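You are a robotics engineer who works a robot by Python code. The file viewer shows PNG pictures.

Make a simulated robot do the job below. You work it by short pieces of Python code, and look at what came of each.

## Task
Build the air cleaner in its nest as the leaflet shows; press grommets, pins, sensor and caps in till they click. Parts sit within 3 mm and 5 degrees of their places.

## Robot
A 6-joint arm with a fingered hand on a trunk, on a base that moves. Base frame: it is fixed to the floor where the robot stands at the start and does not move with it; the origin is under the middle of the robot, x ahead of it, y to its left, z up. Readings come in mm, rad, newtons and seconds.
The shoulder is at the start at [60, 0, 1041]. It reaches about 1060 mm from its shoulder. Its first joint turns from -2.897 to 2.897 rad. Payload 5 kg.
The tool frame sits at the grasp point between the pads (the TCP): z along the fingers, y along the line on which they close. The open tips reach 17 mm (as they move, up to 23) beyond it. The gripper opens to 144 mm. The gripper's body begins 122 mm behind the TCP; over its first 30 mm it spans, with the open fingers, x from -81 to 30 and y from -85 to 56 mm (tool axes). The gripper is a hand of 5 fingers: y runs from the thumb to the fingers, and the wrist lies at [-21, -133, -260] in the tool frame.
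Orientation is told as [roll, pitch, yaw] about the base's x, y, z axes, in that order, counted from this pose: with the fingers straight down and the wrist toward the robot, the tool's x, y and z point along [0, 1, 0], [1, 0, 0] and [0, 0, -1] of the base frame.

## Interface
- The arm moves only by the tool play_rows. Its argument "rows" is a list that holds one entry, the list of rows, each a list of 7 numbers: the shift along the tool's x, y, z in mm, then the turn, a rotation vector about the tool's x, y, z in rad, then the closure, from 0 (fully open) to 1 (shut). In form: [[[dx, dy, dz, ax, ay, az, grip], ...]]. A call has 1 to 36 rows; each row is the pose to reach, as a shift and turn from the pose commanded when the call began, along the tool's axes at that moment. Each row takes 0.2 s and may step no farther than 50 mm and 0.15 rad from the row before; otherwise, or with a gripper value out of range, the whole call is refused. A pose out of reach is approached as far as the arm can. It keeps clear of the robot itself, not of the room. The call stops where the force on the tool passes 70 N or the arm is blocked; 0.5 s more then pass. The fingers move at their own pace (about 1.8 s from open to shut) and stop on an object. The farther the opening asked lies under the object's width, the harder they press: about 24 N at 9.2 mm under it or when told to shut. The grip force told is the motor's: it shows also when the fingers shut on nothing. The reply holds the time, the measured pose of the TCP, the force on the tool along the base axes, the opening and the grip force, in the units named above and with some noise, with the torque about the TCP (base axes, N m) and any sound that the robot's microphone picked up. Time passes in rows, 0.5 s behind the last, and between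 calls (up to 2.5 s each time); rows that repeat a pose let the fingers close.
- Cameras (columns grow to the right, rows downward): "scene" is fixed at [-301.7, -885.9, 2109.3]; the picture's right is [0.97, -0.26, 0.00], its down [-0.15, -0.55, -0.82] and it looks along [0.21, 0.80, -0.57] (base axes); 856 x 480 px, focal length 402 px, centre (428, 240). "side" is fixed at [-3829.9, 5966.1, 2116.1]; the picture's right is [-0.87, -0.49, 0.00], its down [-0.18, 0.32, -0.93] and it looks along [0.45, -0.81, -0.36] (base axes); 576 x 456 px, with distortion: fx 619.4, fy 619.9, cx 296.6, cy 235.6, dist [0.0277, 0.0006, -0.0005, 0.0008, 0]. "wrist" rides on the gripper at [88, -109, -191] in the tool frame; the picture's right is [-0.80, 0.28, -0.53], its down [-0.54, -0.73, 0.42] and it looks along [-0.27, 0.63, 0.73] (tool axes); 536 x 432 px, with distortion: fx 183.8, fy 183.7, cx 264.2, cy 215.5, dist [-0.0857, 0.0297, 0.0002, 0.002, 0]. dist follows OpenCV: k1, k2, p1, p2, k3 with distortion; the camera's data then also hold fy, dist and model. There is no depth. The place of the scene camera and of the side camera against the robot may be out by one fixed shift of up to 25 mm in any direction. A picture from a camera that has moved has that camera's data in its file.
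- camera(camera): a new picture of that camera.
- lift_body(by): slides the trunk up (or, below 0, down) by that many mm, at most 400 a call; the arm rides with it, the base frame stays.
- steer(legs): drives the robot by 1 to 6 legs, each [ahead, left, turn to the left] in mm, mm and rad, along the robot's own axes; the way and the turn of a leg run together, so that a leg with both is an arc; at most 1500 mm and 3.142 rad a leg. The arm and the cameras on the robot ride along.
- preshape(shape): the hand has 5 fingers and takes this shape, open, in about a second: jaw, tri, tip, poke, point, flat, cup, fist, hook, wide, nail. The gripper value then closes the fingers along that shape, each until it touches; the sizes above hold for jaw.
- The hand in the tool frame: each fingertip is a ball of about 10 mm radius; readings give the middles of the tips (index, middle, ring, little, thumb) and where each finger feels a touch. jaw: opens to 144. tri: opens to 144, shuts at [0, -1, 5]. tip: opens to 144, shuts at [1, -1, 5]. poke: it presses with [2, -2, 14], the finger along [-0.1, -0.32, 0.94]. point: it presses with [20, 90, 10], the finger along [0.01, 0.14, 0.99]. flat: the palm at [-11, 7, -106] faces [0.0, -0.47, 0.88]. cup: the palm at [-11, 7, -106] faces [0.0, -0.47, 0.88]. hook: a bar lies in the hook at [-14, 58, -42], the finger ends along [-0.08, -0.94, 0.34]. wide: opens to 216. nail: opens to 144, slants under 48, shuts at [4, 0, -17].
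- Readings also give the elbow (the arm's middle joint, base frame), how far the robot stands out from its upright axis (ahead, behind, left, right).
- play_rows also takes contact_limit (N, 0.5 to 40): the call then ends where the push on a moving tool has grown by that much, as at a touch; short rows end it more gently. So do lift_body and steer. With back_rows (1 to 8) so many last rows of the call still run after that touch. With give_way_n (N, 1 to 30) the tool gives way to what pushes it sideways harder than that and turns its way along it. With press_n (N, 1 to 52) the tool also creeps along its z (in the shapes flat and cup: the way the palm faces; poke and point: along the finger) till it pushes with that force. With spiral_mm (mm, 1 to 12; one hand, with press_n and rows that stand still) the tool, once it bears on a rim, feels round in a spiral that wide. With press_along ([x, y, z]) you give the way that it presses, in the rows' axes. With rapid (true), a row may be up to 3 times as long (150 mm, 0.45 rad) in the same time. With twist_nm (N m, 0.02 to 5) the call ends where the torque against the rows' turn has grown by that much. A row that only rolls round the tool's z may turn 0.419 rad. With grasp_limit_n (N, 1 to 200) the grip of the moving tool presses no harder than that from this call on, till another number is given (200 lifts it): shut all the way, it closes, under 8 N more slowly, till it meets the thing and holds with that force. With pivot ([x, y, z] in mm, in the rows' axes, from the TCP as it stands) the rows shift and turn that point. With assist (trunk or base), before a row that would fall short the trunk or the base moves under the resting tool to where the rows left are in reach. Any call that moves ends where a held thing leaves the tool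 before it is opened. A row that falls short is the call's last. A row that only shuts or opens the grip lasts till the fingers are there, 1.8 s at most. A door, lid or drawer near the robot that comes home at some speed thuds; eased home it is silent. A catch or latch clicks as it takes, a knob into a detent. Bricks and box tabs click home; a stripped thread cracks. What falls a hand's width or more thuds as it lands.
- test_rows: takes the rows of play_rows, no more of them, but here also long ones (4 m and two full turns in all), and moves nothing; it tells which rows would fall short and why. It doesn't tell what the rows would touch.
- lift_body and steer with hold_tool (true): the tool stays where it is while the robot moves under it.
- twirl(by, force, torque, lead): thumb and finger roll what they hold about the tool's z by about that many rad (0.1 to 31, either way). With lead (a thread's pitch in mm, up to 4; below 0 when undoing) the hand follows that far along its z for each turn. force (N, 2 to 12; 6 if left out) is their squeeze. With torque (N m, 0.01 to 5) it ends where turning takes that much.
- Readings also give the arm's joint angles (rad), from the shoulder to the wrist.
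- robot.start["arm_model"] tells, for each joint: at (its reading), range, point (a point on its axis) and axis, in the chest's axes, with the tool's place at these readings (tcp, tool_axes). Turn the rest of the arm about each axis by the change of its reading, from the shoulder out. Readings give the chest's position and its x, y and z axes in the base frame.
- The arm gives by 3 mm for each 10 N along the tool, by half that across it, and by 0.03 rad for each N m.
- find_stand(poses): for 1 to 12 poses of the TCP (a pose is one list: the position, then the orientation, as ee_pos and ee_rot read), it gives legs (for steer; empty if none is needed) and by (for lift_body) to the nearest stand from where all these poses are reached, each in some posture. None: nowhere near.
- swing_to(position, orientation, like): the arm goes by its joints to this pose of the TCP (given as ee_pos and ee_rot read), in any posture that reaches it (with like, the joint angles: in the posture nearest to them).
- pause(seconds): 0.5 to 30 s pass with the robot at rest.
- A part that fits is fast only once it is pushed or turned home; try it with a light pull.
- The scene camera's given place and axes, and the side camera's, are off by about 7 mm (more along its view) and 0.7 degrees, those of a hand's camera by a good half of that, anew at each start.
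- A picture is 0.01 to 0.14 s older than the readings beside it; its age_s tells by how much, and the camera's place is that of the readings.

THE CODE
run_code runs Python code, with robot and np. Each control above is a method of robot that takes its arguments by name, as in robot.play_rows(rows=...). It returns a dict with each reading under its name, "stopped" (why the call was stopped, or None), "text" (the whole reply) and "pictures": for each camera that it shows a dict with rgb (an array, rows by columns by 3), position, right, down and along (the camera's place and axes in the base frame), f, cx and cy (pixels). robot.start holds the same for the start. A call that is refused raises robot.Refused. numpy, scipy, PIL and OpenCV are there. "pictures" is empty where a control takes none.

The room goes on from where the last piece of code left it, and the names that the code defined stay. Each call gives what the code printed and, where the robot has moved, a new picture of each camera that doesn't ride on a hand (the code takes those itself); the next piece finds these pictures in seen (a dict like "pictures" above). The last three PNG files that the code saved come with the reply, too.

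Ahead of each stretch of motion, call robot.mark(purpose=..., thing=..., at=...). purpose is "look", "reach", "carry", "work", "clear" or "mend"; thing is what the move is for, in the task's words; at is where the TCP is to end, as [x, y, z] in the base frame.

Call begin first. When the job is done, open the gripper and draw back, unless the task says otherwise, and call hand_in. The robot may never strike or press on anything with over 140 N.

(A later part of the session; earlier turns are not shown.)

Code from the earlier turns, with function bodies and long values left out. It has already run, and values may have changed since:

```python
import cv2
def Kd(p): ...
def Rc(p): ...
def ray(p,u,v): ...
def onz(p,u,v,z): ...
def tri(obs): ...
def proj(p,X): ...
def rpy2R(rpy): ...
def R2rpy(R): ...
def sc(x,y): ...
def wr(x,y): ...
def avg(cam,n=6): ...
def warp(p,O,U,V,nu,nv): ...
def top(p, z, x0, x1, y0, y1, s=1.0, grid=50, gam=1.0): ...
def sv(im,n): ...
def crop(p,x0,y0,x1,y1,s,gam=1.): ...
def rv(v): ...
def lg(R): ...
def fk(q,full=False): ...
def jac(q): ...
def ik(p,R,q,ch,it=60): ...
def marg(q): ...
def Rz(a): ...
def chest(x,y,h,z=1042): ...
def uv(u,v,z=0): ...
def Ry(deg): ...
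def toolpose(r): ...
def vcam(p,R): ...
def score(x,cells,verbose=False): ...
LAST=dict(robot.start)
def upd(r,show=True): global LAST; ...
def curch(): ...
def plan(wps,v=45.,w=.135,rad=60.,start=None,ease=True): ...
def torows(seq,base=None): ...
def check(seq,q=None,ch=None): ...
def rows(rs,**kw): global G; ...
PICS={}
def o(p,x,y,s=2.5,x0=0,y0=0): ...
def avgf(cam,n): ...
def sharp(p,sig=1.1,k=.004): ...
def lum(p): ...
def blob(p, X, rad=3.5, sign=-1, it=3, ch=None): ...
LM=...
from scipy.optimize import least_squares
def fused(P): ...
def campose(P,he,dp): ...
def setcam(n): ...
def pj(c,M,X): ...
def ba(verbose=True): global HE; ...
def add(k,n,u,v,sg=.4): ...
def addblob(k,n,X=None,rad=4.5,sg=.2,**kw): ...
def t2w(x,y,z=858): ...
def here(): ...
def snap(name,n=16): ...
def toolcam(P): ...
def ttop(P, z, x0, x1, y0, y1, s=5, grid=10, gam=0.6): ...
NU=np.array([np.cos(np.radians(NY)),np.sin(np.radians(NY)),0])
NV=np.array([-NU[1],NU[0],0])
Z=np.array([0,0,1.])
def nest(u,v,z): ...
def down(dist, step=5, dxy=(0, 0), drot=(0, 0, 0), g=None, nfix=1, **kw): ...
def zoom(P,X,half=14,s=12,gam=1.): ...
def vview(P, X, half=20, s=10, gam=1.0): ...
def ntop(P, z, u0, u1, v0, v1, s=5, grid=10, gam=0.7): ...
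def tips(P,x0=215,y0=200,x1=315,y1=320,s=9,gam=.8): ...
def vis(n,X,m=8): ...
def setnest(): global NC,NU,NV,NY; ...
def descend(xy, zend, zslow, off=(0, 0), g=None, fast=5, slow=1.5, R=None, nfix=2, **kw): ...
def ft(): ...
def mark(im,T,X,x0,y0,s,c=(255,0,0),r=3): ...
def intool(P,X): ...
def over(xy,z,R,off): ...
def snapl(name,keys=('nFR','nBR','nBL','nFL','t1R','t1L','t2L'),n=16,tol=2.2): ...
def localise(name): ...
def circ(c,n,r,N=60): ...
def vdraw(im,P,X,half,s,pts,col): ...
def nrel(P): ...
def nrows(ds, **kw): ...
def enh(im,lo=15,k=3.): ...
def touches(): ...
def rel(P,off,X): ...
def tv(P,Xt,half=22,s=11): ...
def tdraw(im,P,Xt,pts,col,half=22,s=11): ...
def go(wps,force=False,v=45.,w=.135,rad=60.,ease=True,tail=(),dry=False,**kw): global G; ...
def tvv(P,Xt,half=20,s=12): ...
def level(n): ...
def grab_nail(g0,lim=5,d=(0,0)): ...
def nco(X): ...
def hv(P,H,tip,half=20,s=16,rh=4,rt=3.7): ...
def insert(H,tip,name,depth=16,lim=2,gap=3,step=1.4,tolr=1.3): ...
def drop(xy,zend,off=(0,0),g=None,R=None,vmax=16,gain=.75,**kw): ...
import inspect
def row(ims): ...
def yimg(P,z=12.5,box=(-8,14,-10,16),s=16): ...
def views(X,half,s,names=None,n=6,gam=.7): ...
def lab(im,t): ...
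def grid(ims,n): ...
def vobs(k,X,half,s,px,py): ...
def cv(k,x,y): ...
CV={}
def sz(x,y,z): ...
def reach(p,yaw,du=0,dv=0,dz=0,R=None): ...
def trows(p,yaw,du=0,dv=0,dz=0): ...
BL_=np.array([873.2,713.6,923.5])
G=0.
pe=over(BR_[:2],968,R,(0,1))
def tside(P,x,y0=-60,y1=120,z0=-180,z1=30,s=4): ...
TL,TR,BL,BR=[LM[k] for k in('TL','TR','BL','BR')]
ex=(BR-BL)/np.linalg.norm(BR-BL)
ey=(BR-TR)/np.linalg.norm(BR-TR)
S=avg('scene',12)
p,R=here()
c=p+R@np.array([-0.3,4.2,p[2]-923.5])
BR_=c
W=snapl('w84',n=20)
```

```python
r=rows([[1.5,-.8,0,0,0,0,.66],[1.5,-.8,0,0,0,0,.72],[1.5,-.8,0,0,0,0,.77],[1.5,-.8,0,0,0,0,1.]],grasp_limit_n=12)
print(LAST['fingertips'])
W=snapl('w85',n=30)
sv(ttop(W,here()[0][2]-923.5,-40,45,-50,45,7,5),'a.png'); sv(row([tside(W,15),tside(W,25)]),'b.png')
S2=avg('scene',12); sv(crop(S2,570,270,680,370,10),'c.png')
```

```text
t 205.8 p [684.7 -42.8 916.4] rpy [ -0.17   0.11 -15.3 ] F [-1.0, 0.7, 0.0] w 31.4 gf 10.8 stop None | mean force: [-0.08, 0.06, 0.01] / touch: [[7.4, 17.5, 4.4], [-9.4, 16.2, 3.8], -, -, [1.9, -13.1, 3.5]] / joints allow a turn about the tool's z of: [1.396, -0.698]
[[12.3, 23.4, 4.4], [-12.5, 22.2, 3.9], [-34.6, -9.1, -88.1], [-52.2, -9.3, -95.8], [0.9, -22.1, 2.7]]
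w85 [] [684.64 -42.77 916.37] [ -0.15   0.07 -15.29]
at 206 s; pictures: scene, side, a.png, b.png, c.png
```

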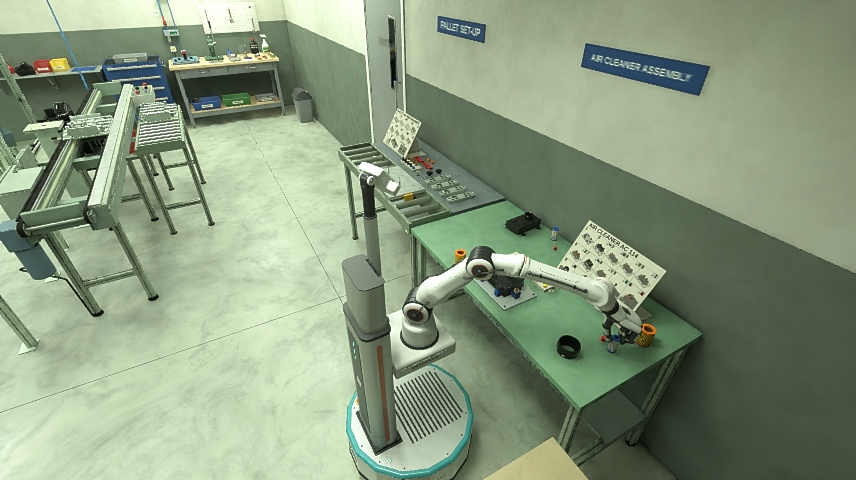

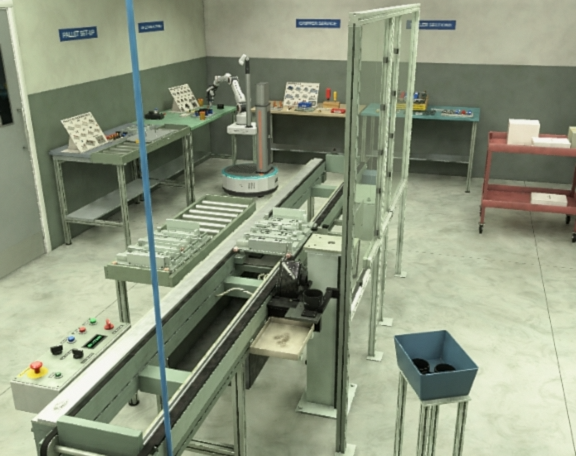

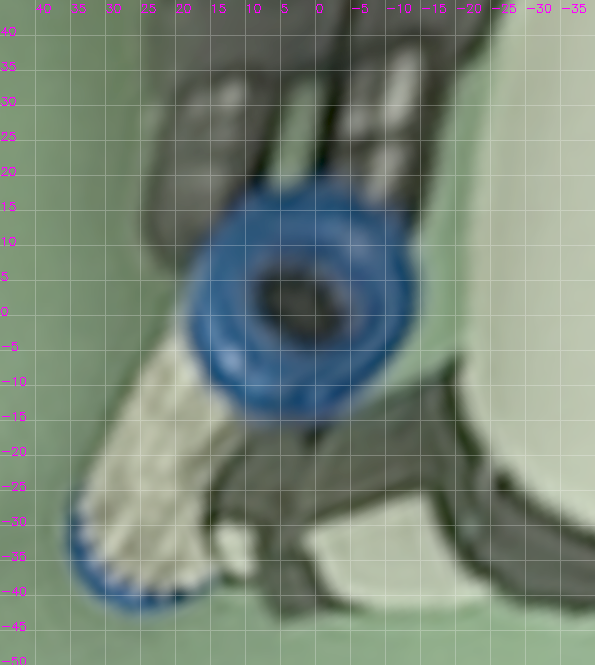

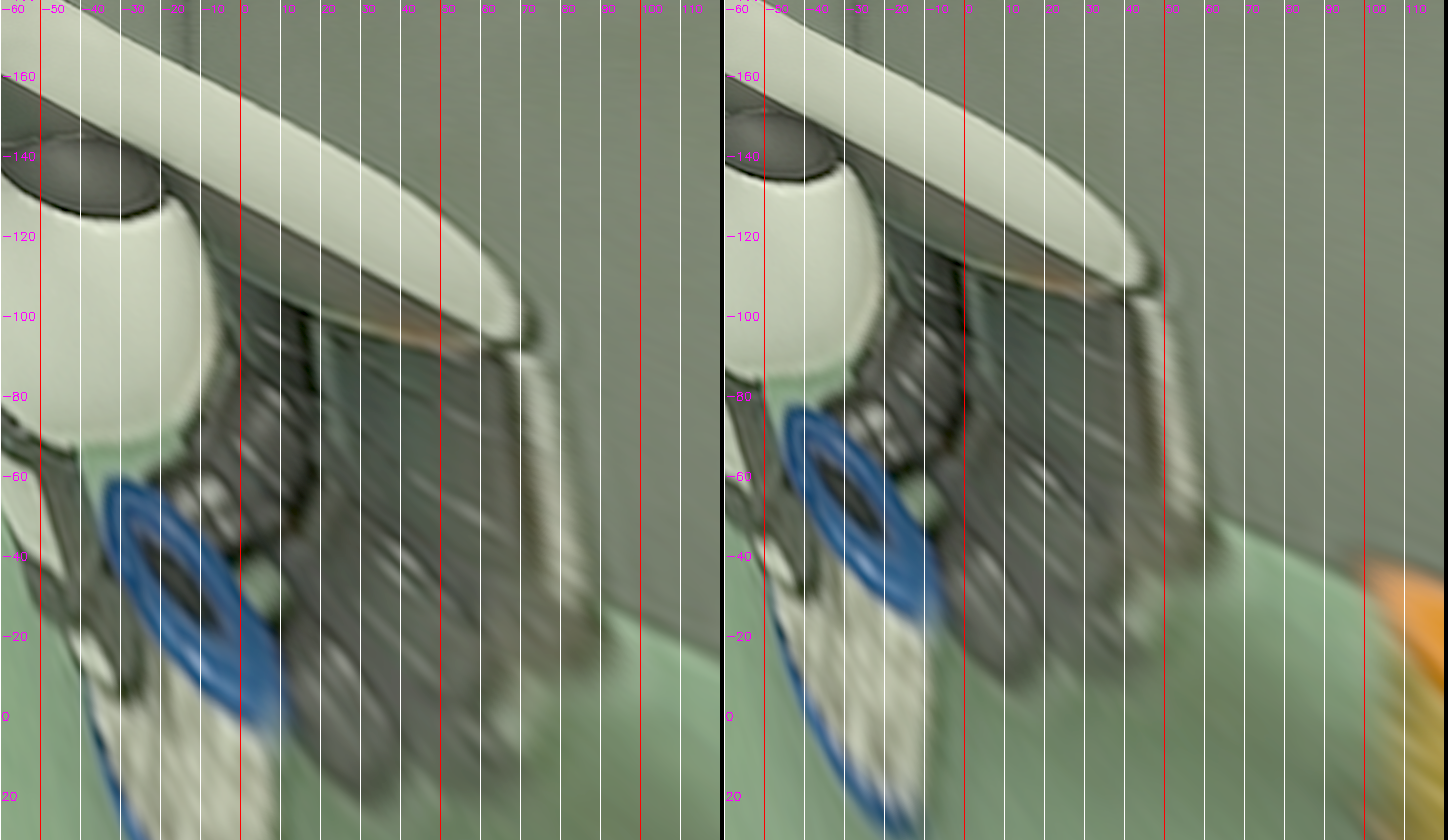

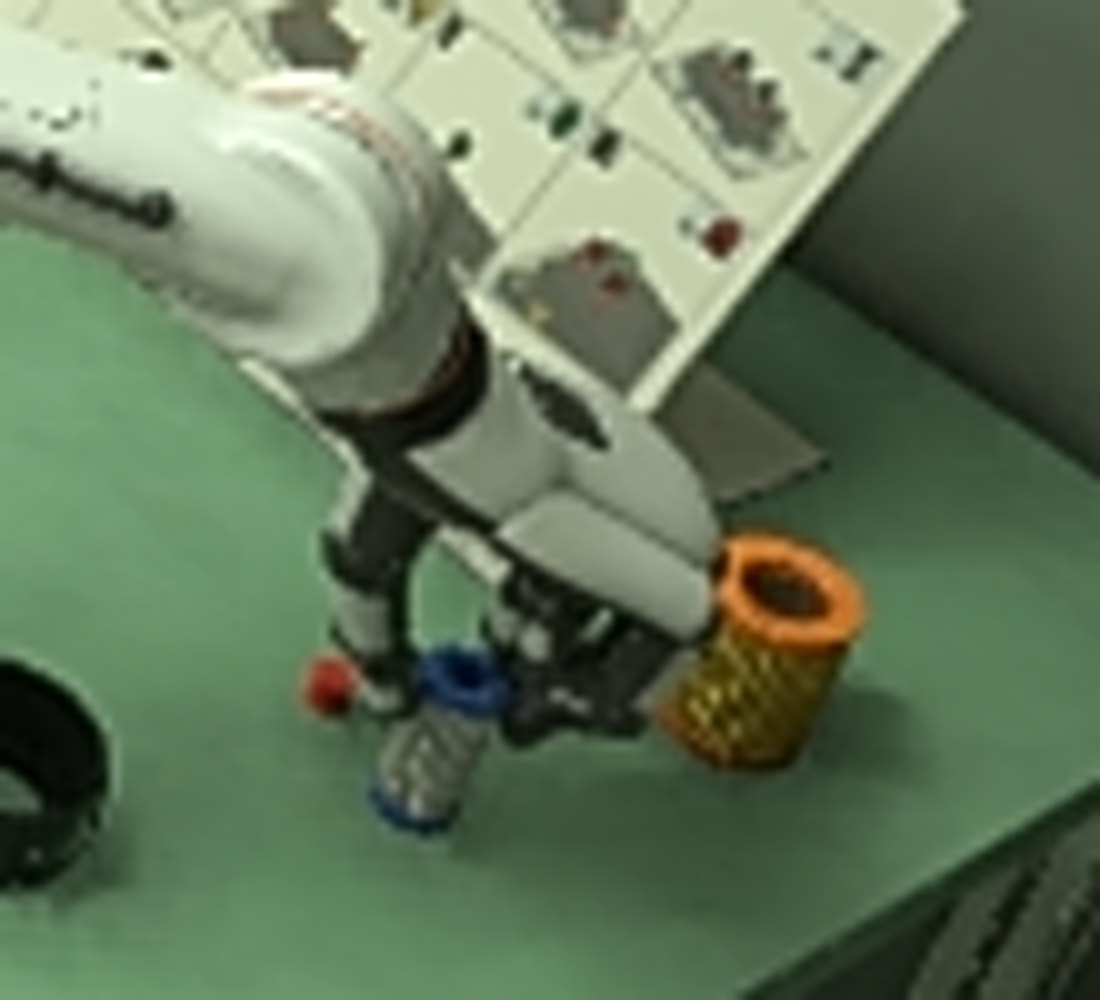

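```python
PEGR=nest(0.7,-41.3,880); PEGL=nest(1.0,42.3,880)
robot.mark(purpose="carry", thing="safety element (right)", at=[float(PEGR[0]),float(PEGR[1]),931])
p,R=here()
pe=over(PEGR[:2],992,Ry(-5),(0.5,1))
go([(p+[0,0,45],R,1),(p+[-25,35,88],R,1),(pe+[35,-50,16],Ry(-7),1),(pe,Ry(-5),1)],v=45,rad=40)
print(LAST['fingertips'])
W=snapl('w86',n=50)
sv(W['rgb'],'b.png'); sv(ttop(W,-7,-40,75,-80,45,7,5),'a.png')
```

```text
rows 15 maxerr 0.0000 minsv 0.26 minmarg 0.42 maxdq 0.14 qend [-0.03 -0.37  0.    2.15 -0.55  0.9   0.28]
t 210.1 p [437.6 398.  989.5] rpy [-0.4   0.   -4.64] F [-0.2, 0.4, -0.3] w 27.6 gf 11.8 stop None | touch: [[7.1, 17.3, 4.9], [-8.5, 15.4, 4.5], -, -, [2.6, -12.5, 4.4]] / joints allow a turn about the tool's z of: [2.443, -2.269]
[[11.8, 22.9, 4.8], [-11.8, 21.7, 4.5], [-36.0, -6.8, -93.9], [-51.9, -8.5, -99.8], [0.9, -22.1, 2.7]]
w86 ['nFR', 'nBL', 'nFL', 't1R', 't1L', 't2L'] [437.19 398.46 990.11] [-0.31  0.01 -4.66]
at 210 s; pictures: scene, side, b.png, a.png
```

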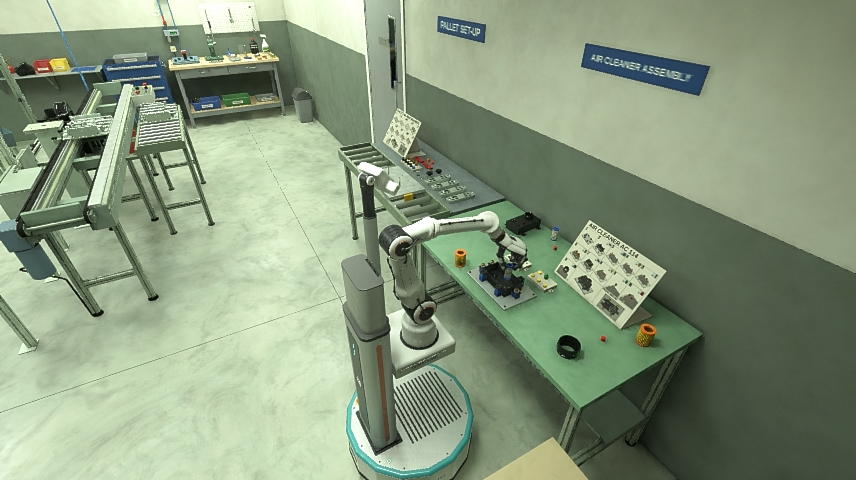

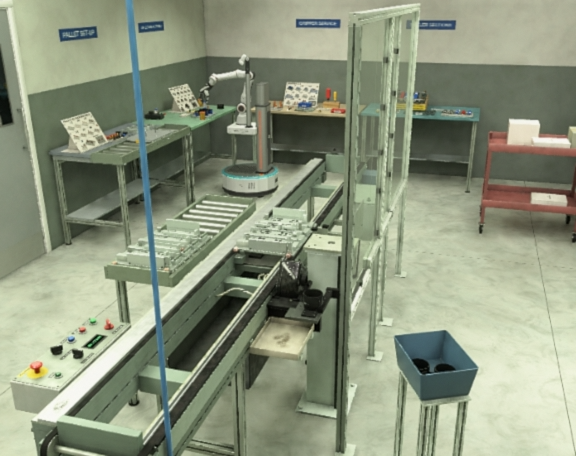

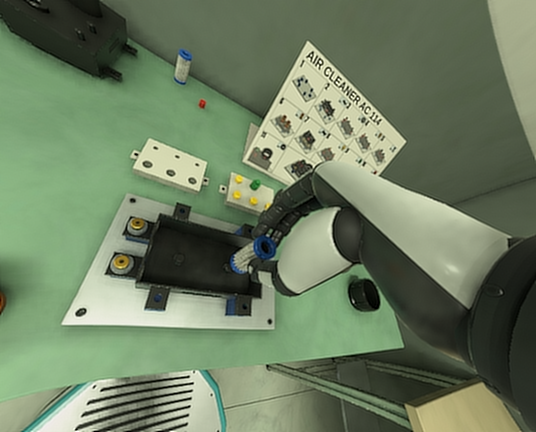

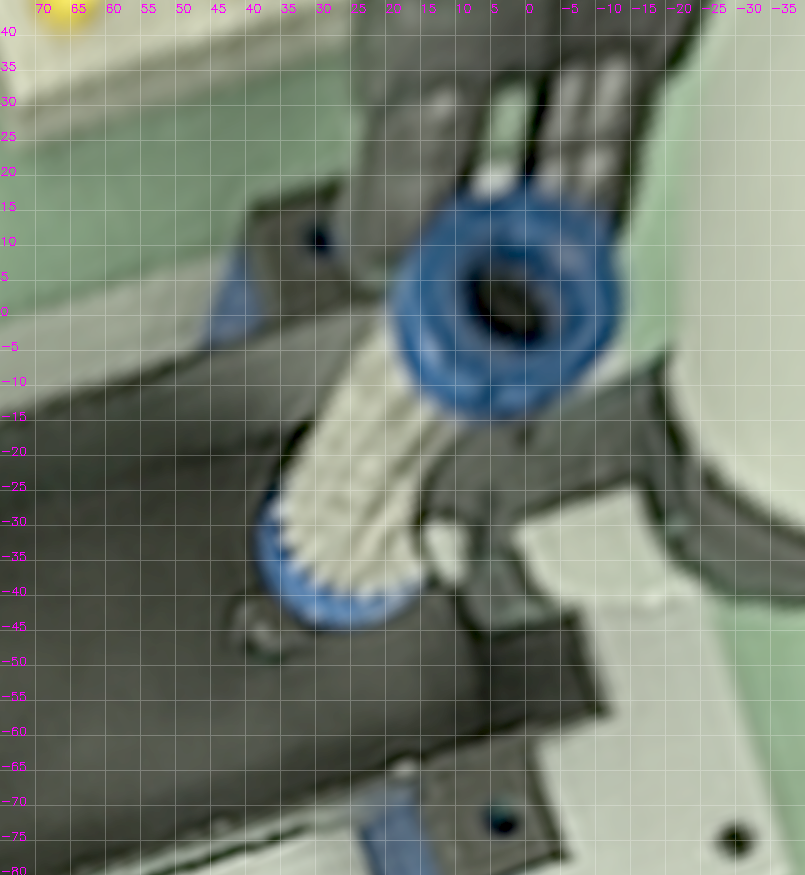

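```python
from scipy.ndimage import map_coordinates, gaussian_filter1d
def samp(P,X):
    u=proj(P,X); im=P['rgb'].astype(np.float32)
    return np.stack([map_coordinates(im[...,c],[u[:,1],u[:,0]],order=3,mode='nearest') for c in range(3)],1)
def rimfit(P,c,n,r,angs,ch,rng=3.5,fixr=True,it=3):
    # circle on the plane through c with normal n; ch: colour weights, high inside
    c=np.array(c,float); n=np.array(n,float)/np.linalg.norm(n); a=np.array([1.,0,0])-n*n[0]; a/=np.linalg.norm(a); b=np.cross(n,a); b*=np.sign(b[1])
    for k in range(it):
        rs=np.arange(-rng,rng+.01,.1)+r; pts=[]
        D=[np.cos(t)*a+np.sin(t)*b for t in np.radians(angs)]
        V=samp(P,np.vstack([c+rs[:,None]*d for d in D])).reshape(len(D),len(rs),3)
        g=-gaussian_filter1d(V@np.array(ch,float),5,axis=1,order=1)
        e=rs[g.argmax(1)]; t=np.radians(angs)
        A=np.c_[np.cos(t),np.sin(t)] if fixr else np.c_[np.cos(t),np.sin(t),np.ones(len(t))]
        s=least_squares(lambda x:A@x-(e-r),np.zeros(A.shape[1]),loss='soft_l1',f_scale=.3); x=s.x
        c=c+x[0]*a+x[1]*b
        if not fixr: r+=x[2]
        rng=max(2,rng*.7)
    return c,round(r,2),round(float(np.std(s.fun)),2)
blue=(-1,0,1)
def cylfit(k,zt,L,r,ch,c0=(0,0),b0=(0,0),n=(0,0,1),at=np.arange(0,200,8),ab=np.arange(-105,25,6),show=True,rb=None):
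    T=toolcam(PICS[k]); t=rimfit(T,[*c0,zt],n,r,at,ch); b=rimfit(T,[*b0,zt+L],n,rb or r,ab,ch)
    ax=(b[0]-t[0]); ax/=np.linalg.norm(ax)
    t=rimfit(T,t[0],ax,r,at,ch,2); b=rimfit(T,b[0],ax,rb or r,ab,ch,2); ax=(b[0]-t[0]); ax/=np.linalg.norm(ax)
    print(k,'top',t,'bot',b,'tilt',np.degrees(ax[:2]))
    return t[0],b[0],ax
T=toolcam(PICS['w84'])
print(rimfit(T,[2.3,.7,-7.3],(0,0,1),15.6,np.arange(0,200,8),blue,fixr=False))
cylfit('w83',45.8,72.3,15.7,blue,(0,4),(0,4)); cylfit('w84',-7.3,72.3,15.7,blue,(2,1),(2,1),ab=np.arange(-105,10,6)); cylfit('w85',-7.1,72.3,15.7,blue,(1,4),(1,1)); t,b,ax=cylfit('w86',-7.1,72.3,15.7,blue,(1,4),(4,-2))
sv(row([ttop(PICS[k],65.2,-25,30,-25,25,9,5) for k in('w84','w85','w86')]),'a.png')
sv(row([ntop(PICS['w86'],879,-20,20,-62,-20,12,5,.5),ntop(PICS['w86'],879,-20,20,20,62,12,5,.5)]),'b.png')
```

```text
(array([ 2.36, -0.45, -7.3 ]), np.float64(15.85), 0.32)
w83 top (array([ 0.34,  3.62, 45.8 ]), 15.7, 0.19) bot (array([  0.92,   3.31, 118.1 ]), 15.7, 0.31) tilt [ 0.46 -0.24]
w84 top (array([ 2.25, -0.23, -7.3 ]), 15.7, 0.32) bot (array([ 2.69, -0.36, 65.  ]), 15.7, 0.12) tilt [ 0.35 -0.11]
w85 top (array([ 1.2 ,  4.05, -7.08]), 15.7, 0.38) bot (array([-0.39,  0.3 , 65.18]), 15.7, 0.24) tilt [-1.26 -2.97]
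w86 top (array([ 1.56,  3.41, -7.07]), 15.7, 0.52) bot (array([ 2.71, -1.46, 65.18]), 15.7, 0.25) tilt [ 0.91 -3.85]
at 210 s; pictures: a.png, b.png
```

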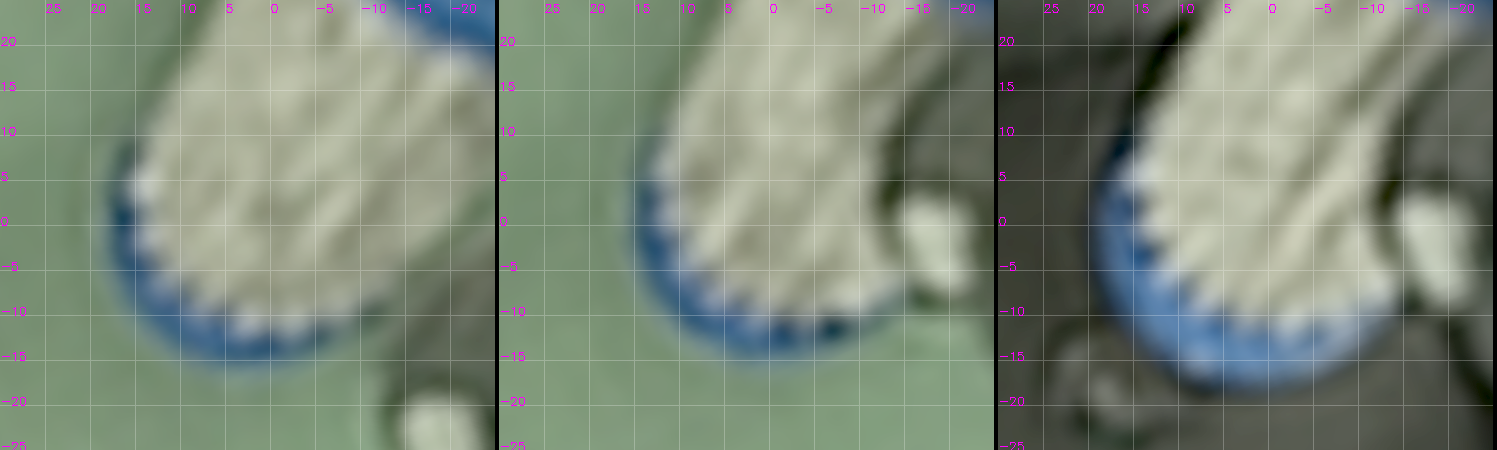

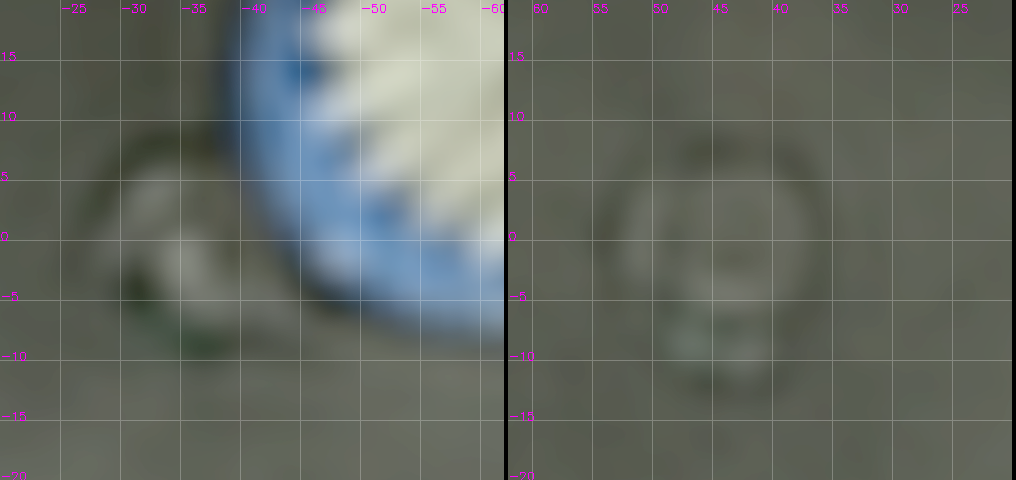

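```python
def feats(names,F,rad=5,sign=-1):
    out={}
    for f,X in F.items():
        ob=[]
        for k in names:
            if not vis(k,X,10): continue
            u,Y,c=blob(PICS[k],X,rad[f] if isinstance(rad,dict) else rad,sign)
            if u is not None: print(' ',f,k,nco(Y),round(float(c))); 
F={'NL':nest(-62,60.5,911),'NR':nest(-62,-60.5,911),'FL':nest(64,60.5,911),'FR':nest(64,-60.5,911),'sLN':nest(-26,112,909.3),'sLF':nest(28,112,909.3),'sR':nest(1,-110.5,909.3)}
feats(['w72','w76','w81','w86'],F,{k:(3.5 if k[0]=='s' else 6) for k in F})
sv(row([ntop(PICS[k],911,-85,85,-125,125,3.3,10,.5) for k in('w81','w86')]),'a.png')
sv(grid([ntop(PICS[k],879,-15,15,v-17,v+17,11,5,.5) for v in(42,-41) for k in('w72','w76','w81','w86') ],4),'b.png')
```

```text
NL w72 [-63.16  58.8  911.  ] 44
  NL w76 [-62.37  63.07 911.  ] 51
  NL w81 [-62.57  62.78 911.  ] 49
  NL w86 [-62.12  54.54 911.  ] 34
  NR w72 [-62.8  -60.77 911.  ] 44
  NR w76 [-63.01 -62.81 911.  ] 34
  NR w81 [-63.31 -62.74 911.  ] 34
  NR w86 [-64.64 -60.7  911.  ] 42
  FL w72 [ 69.59  59.37 911.  ] 65
  FL w76 [ 64.77  61.98 911.  ] 46
  FL w81 [ 64.42  61.55 911.  ] 47
  FL w86 [ 64.61  61.09 911.  ] 34
  FR w72 [ 66.01 -60.82 911.  ] 44
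  FR w76 [ 64.49 -58.89 911.  ] 41
  FR w81 [ 63.79 -59.13 911.  ] 40
  FR w86 [ 67.91 -58.85 911.  ] 43
  sLN w72 [-25.99 112.17 909.3 ] 74
  sLN w76 [-25.96 112.71 909.3 ] 75
  sLN w81 [-25.77 112.42 909.3 ] 77
  sLN w86 [-26.09 112.27 909.3 ] 96
  sLF w72 [ 28.08 111.64 909.3 ] 37
  sLF w76 [ 27.92 112.39 909.3 ] 64
  sLF w81 [ 27.9  112.06 909.3 ] 64
  sLF w86 [ 27.75 111.97 909.3 ] 75
  sR w72 [ -0.14 -99.9  909.3 ] 89
  sR w76 [  -3.71 -107.07  909.3 ] 60
  sR w81 [   0.02 -110.6   909.3 ] 40
  sR w86 [  -6.69 -111.1   909.3 ] 26
at 210 s; pictures: a.png, b.png
```

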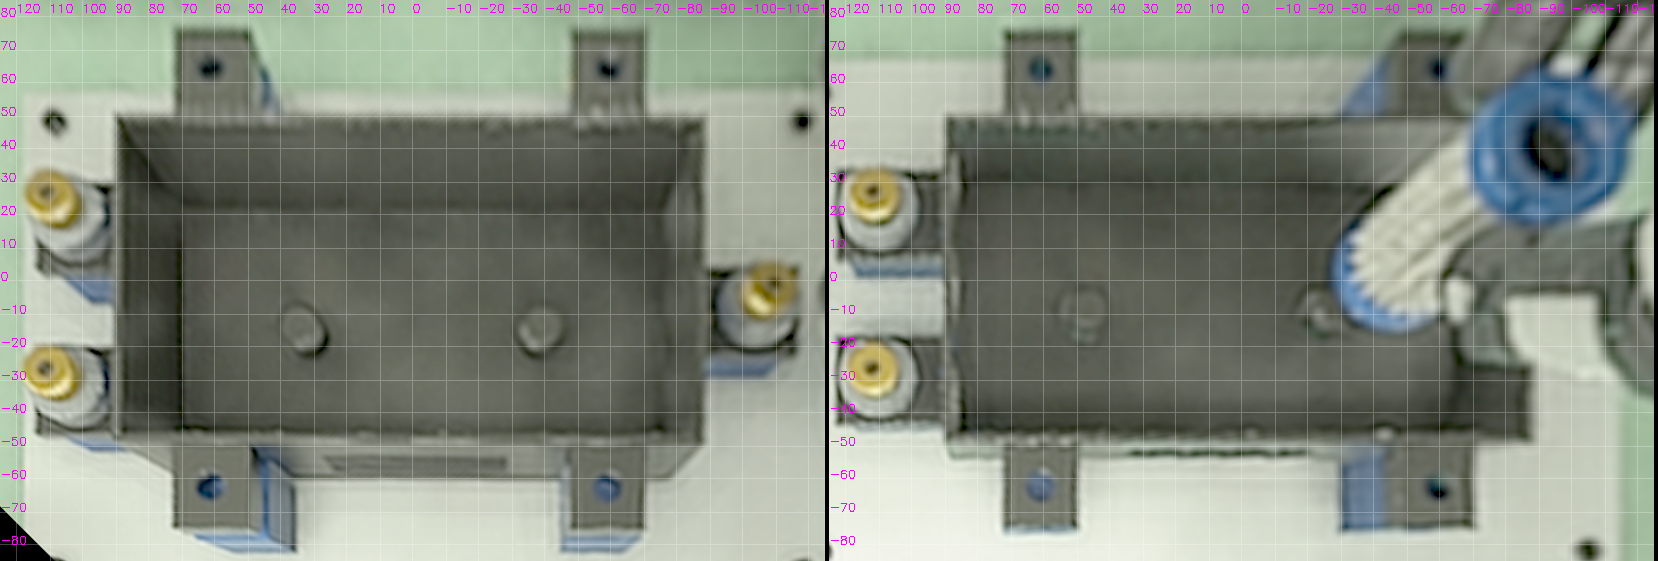

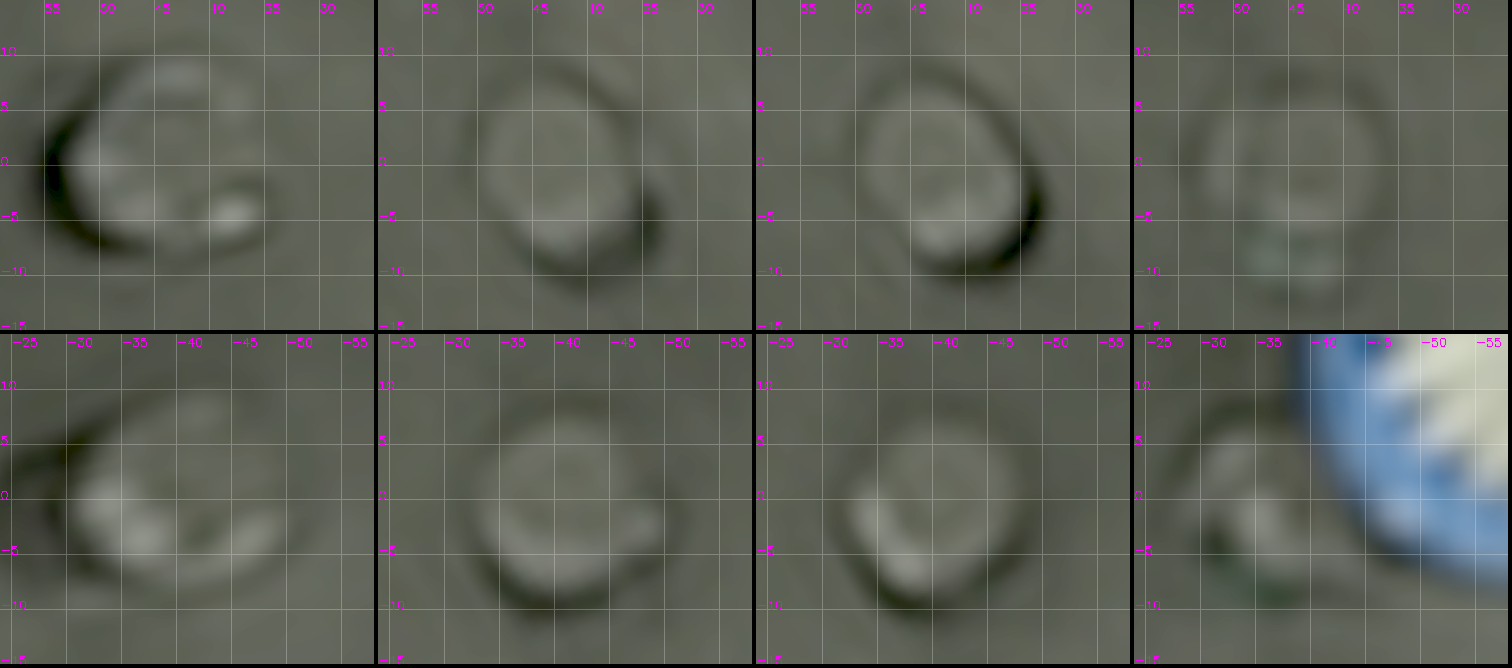

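```python
PEGR=nest(0.5,-41.0,879); PEGL=nest(0.8,42.8,879)
def lower(X,b,ax,vmax=16,gain=.8,g=None,**kw):
    # bring the held part's point b (tool frame) to X with its axis ax upright; the sideways part is done in the first half
    p,R=here(); g=G if g is None else g
    Rt=level(R@ax)@R; dr=lg(R.T@Rt); B0=p+R@b; d=np.array(X)-B0; D=d[2]; d[2]=0
    nd=np.linalg.norm(d); d*=max(gain,1-.6/max(nd,1e-6))
    n=max(3,int(np.ceil(abs(D)*1.5/vmax))); t=np.arange(1,n+1)/n; s=3*t**2-2*t**3; k=np.minimum(1,t*1.7)
    rs=[]
    for a,c in zip(k,s):
        Rk=R@rv(dr*a); pk=B0+d*a+Z*D*c-Rk@b; rs.append([*(R.T@(pk-p)),*(dr*a),g])
    print('corr',d[:2],'turn',np.degrees(dr),'rows',n)
    return rows(rs,**kw)
def where(P,b,ax,X):
    B=P['tcp']+P['R']@b; a=P['R']@ax; e=B-X; print('off',np.round([e@NU,e@NV,e[2]],2),'lean',np.round(np.degrees([a@NU,a@NV]),2)); return np.array([e@NU,e@NV,e[2]])
b1=np.array([2.3,-1.3,65.2]); ax1=np.array([np.radians(.6),np.radians(-3.7),1]); ax1/=np.linalg.norm(ax1)
r=lower(PEGR+[0,0,6],b1,ax1)
W=snapl('w87',n=40)
t,b,ax=cylfit('w87',-7.1,72.3,15.7,blue,(1.5,3.4),(2.7,-1.4)); where(W,b1,ax1,PEGR)
feats(['w87'],{k:F[k] for k in('sLN','sLF')},3.5)
sv(ntop(W,885,-30,60,-100,-10,9,5,.6),'a.png')
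```

```text
corr [ 2.58 -1.61] turn [-3.7  -0.29  0.02] rows 4
t 211.3 p [436.8 398.4 950. ] rpy [-0.57 -3.61 -4.76] F [-0.6, -0.2, 0.6] w 27.6 gf 11.5 stop None | touch: [[6.9, 17.2, 4.9], [-8.7, 14.6, 5.4], -, -, [1.0, -13.4, 3.7]] / joints allow a turn about the tool's z of: [3.665, -0.175]
w87 ['nFR', 'nBL', 'nFL', 't1R', 't1L', 't2L'] [436.88 398.23 950.09] [-0.56 -3.66 -4.69]
w87 top (array([ 1.15,  3.46, -7.07]), 15.7, 0.45) bot (array([ 1.45, -1.22, 65.18]), 15.7, 0.23) tilt [ 0.24 -3.7 ]
off [0.96 0.86 5.92] lean [-0.02  0.04]
  sLN w87 [-26.03 112.3  909.3 ] 78
  sLF w87 [ 27.96 111.85 909.3 ] 63
at 211 s; pictures: scene, side, a.png
```

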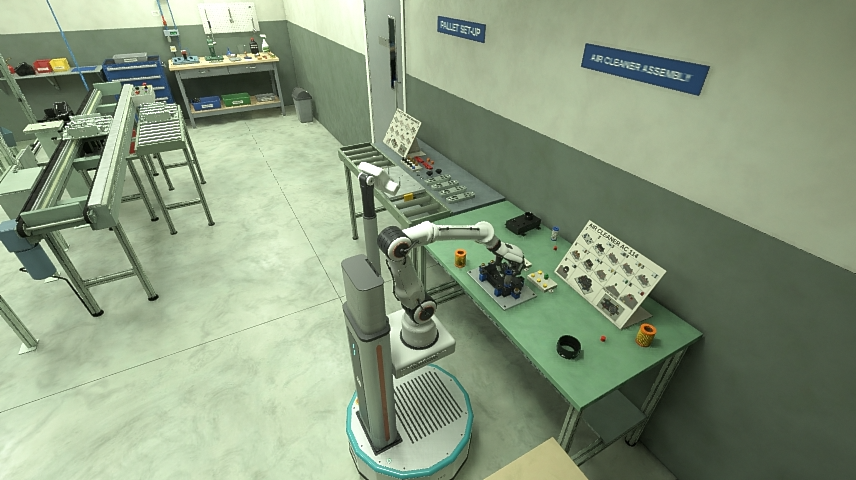

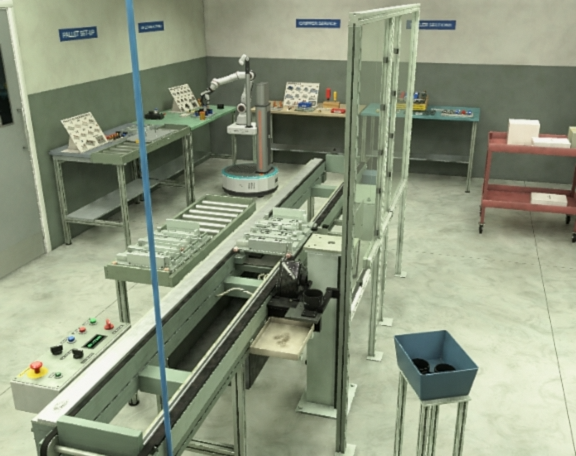

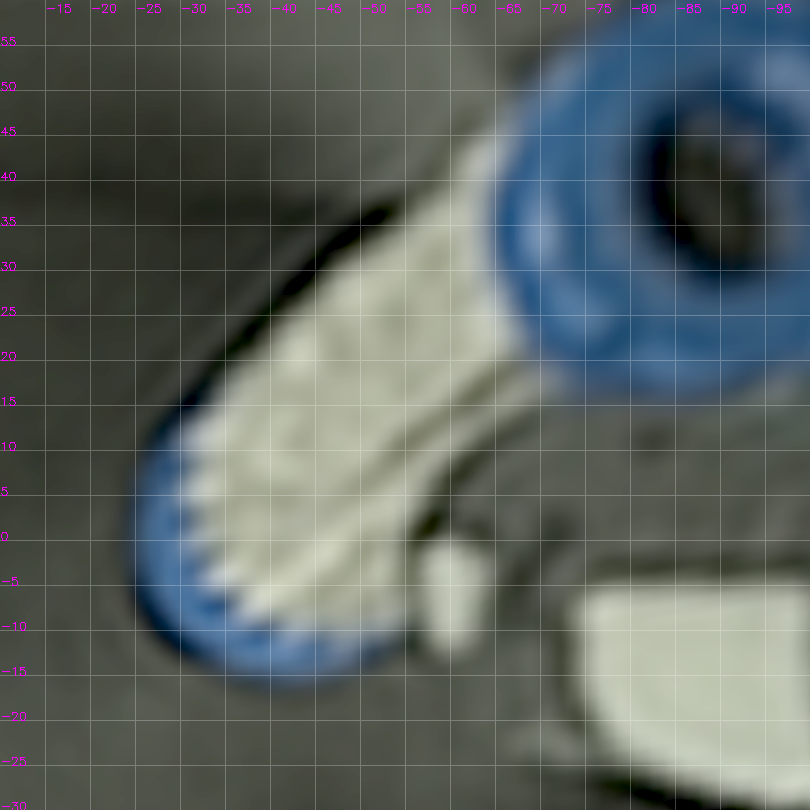

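```python
b1=np.array([1.2,-1.1,65.2])
r=nrows([(-0.5,0.1,-z,G) for z in np.arange(1,26,2)],contact_limit=3)
W=snapl('w88',n=40)
t,b,ax=cylfit('w88',-7.1,72.3,15.7,blue,(1.2,3.4),(1.4,-1.2)); where(W,b,ax,PEGR)
sv(ntop(W,867,-30,60,-100,-10,9,5,.6),'a.png')
```

```text
t 214.1 p [436.3 397.2 932.4] rpy [-0.46 -3.61 -4.76] F [-1.0, 1.1, 2.4] w 27.6 gf 11.7 stop stopped in row 12: the force on the tool changed by as much as was asked; the commanded pose now lies on the row's line, as far along as the tool got | touch: [[7.1, 16.8, 5.6], [-8.4, 15.1, 5.7], -, -, [0.6, -12.9, 4.3]] / joints allow a turn about the tool's z of: [3.491, 0.0] / stopped in row 12: the force on the tool changed by as much as was asked; the commanded pose now lies on the row's line, as far along as the tool got
w88 ['nFR', 'nBL', 'nFL', 't1R', 't1L', 't2L'] [436.28 397.33 932.39] [-0.43 -3.61 -4.71]
w88 top (array([ 0.07,  4.03, -7.04]), 15.7, 0.47) bot (array([ 2.82, -1.54, 65.17]), 15.7, 0.23) tilt [ 2.18 -4.41]
off [  0.1    0.86 -11.76] lean [-0.23  1.9 ]
at 214 s; pictures: scene, side, a.png
```

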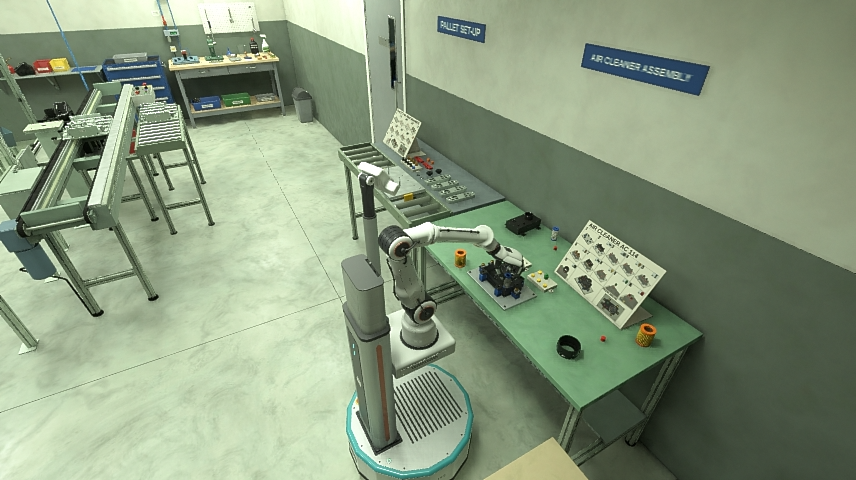

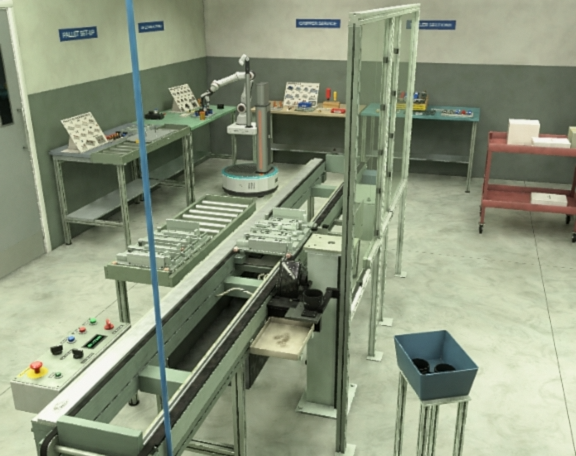

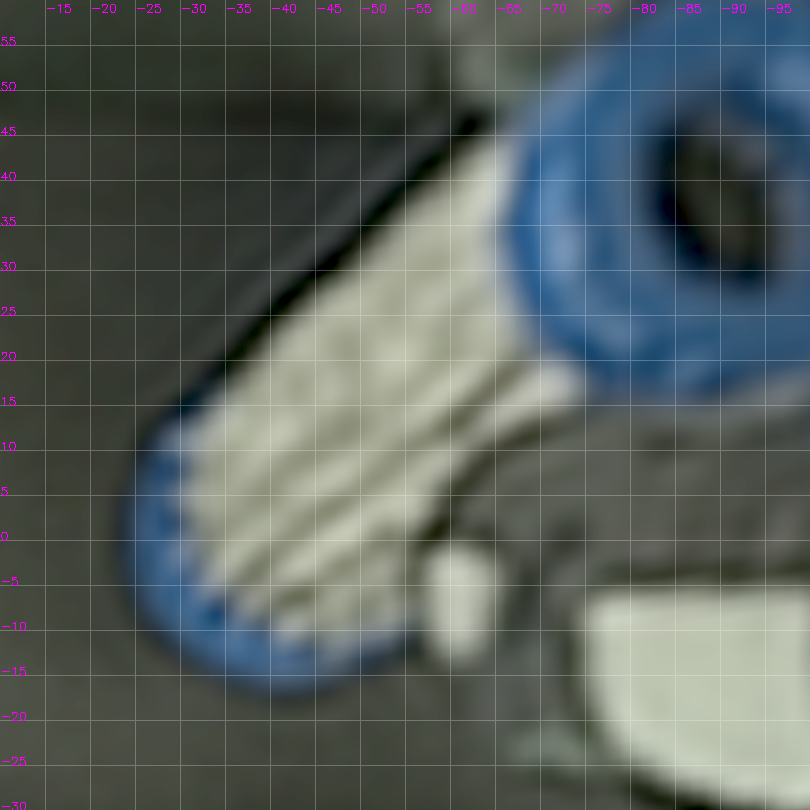

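```python
robot.mark(purpose="clear", thing="safety element (right)", at=[436,397,990])
r=nrows([(0,.4,0.3,.76),(0,.6,0.5,.68),(0,.6,2,.64),(0,.6,14,.64),(0,.6,36,.64),(0,.6,55,.64)])
W=snapl('w89',n=40)
def standfit(k,X,L,r,ch,at=None,ab=None):
    P=PICS[k]; X=np.array(X,float); d=P['position']-X; a0=np.degrees(np.arctan2(d[1],d[0]))
    t=rimfit(P,X,Z,r,a0+180+np.arange(-100,101,8) if at is None else a0+at,ch); b=rimfit(P,X-[0,0,L],Z,r,a0+np.arange(-60,61,6) if ab is None else a0+ab,ch)
    print(k,'top',nco(t[0]),t[1:],'bot',nco(b[0]),b[1:]); return t[0],b[0]
standfit('w89',[*PEGR[:2],939.7],72.3,15.7,blue)
sv(ntop(W,939.7,-70,40,-70,30,8,5,.6),'a.png'); sv(W['rgb'],'b.png')
```

```text
t 216.8 p [436.4 396.6 986. ] rpy [-0.4  -3.72 -4.7 ] F [-0.5, -0.8, 0.1] w 50.8 gf 0.1 stop None | joints allow a turn about the tool's z of: [3.665, -0.175]
w89 ['nFR', 'nBR', 'nBL', 'nFL', 't1R', 't1L', 't2L'] [435.64 396.49 986.28] [-0.43 -3.79 -4.72]
w89 top [  0.85 -42.23 939.7 ] (15.7, 0.28) bot [  0.02 -40.35 867.4 ] (15.7, 0.35)
at 217 s; pictures: scene, side, a.png, b.png
```

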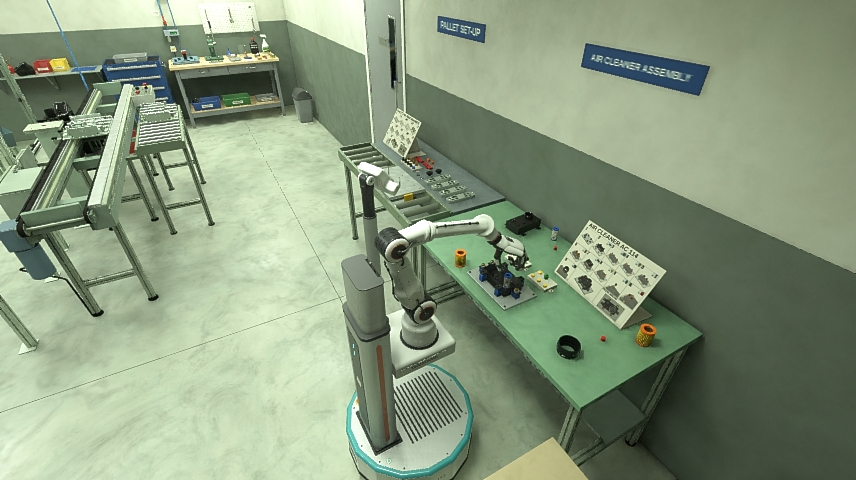

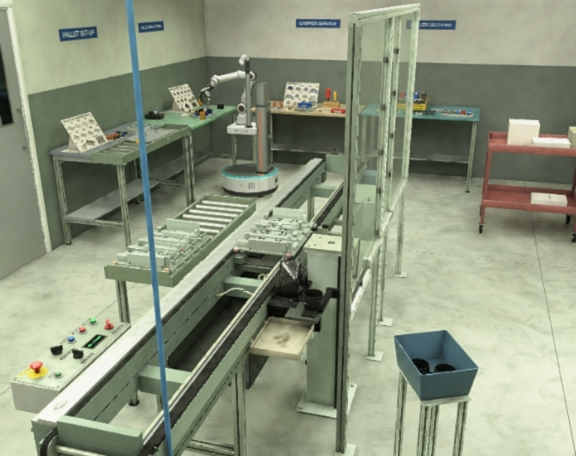

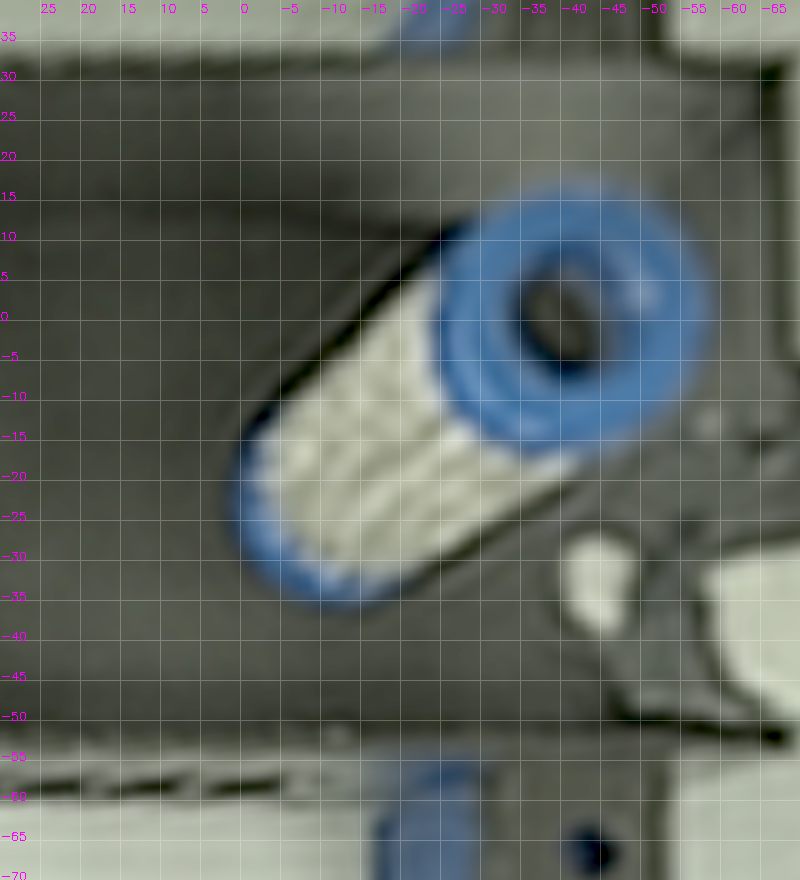

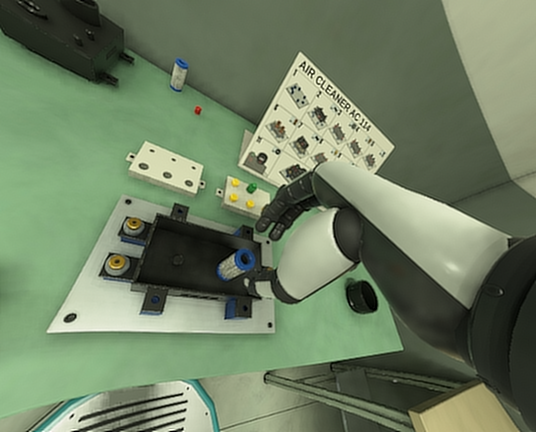

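```python
S=avg('scene',16)
pts={'TL':LM['TL'],'TR':LM['TR'],'BL':LM['BL'],'BR':LM['BR'],'nFR':LM['nFR'],'nBR':LM['nBR'],'nFL':LM['nFL'],'blL':BL_,'orL':np.array([296.6,639.4,923.8]),'capR':LM['capR'],'capL':LM['capL'],'outlet':CV['outlet'][0]}
ims=[];UV={}
for k,X in pts.items():
    u=proj(S,X)[0]; x0,y0=int(u[0])-12,int(u[1])-12; UV[k]=(x0,y0)
    im=crop(S,x0,y0,x0+26,y0+26,10); ims.append(lab(im,k))
sv(grid(ims,6),'a.png')
sv(row([crop(PICS['w89'],420,0,536,180,4),crop(PICS['w83'],420,0,536,180,4),crop(PICS['w83'],280,330,480,432,3.4)]),'b.png')
```

```text
at 217 s; pictures: a.png, b.png
```

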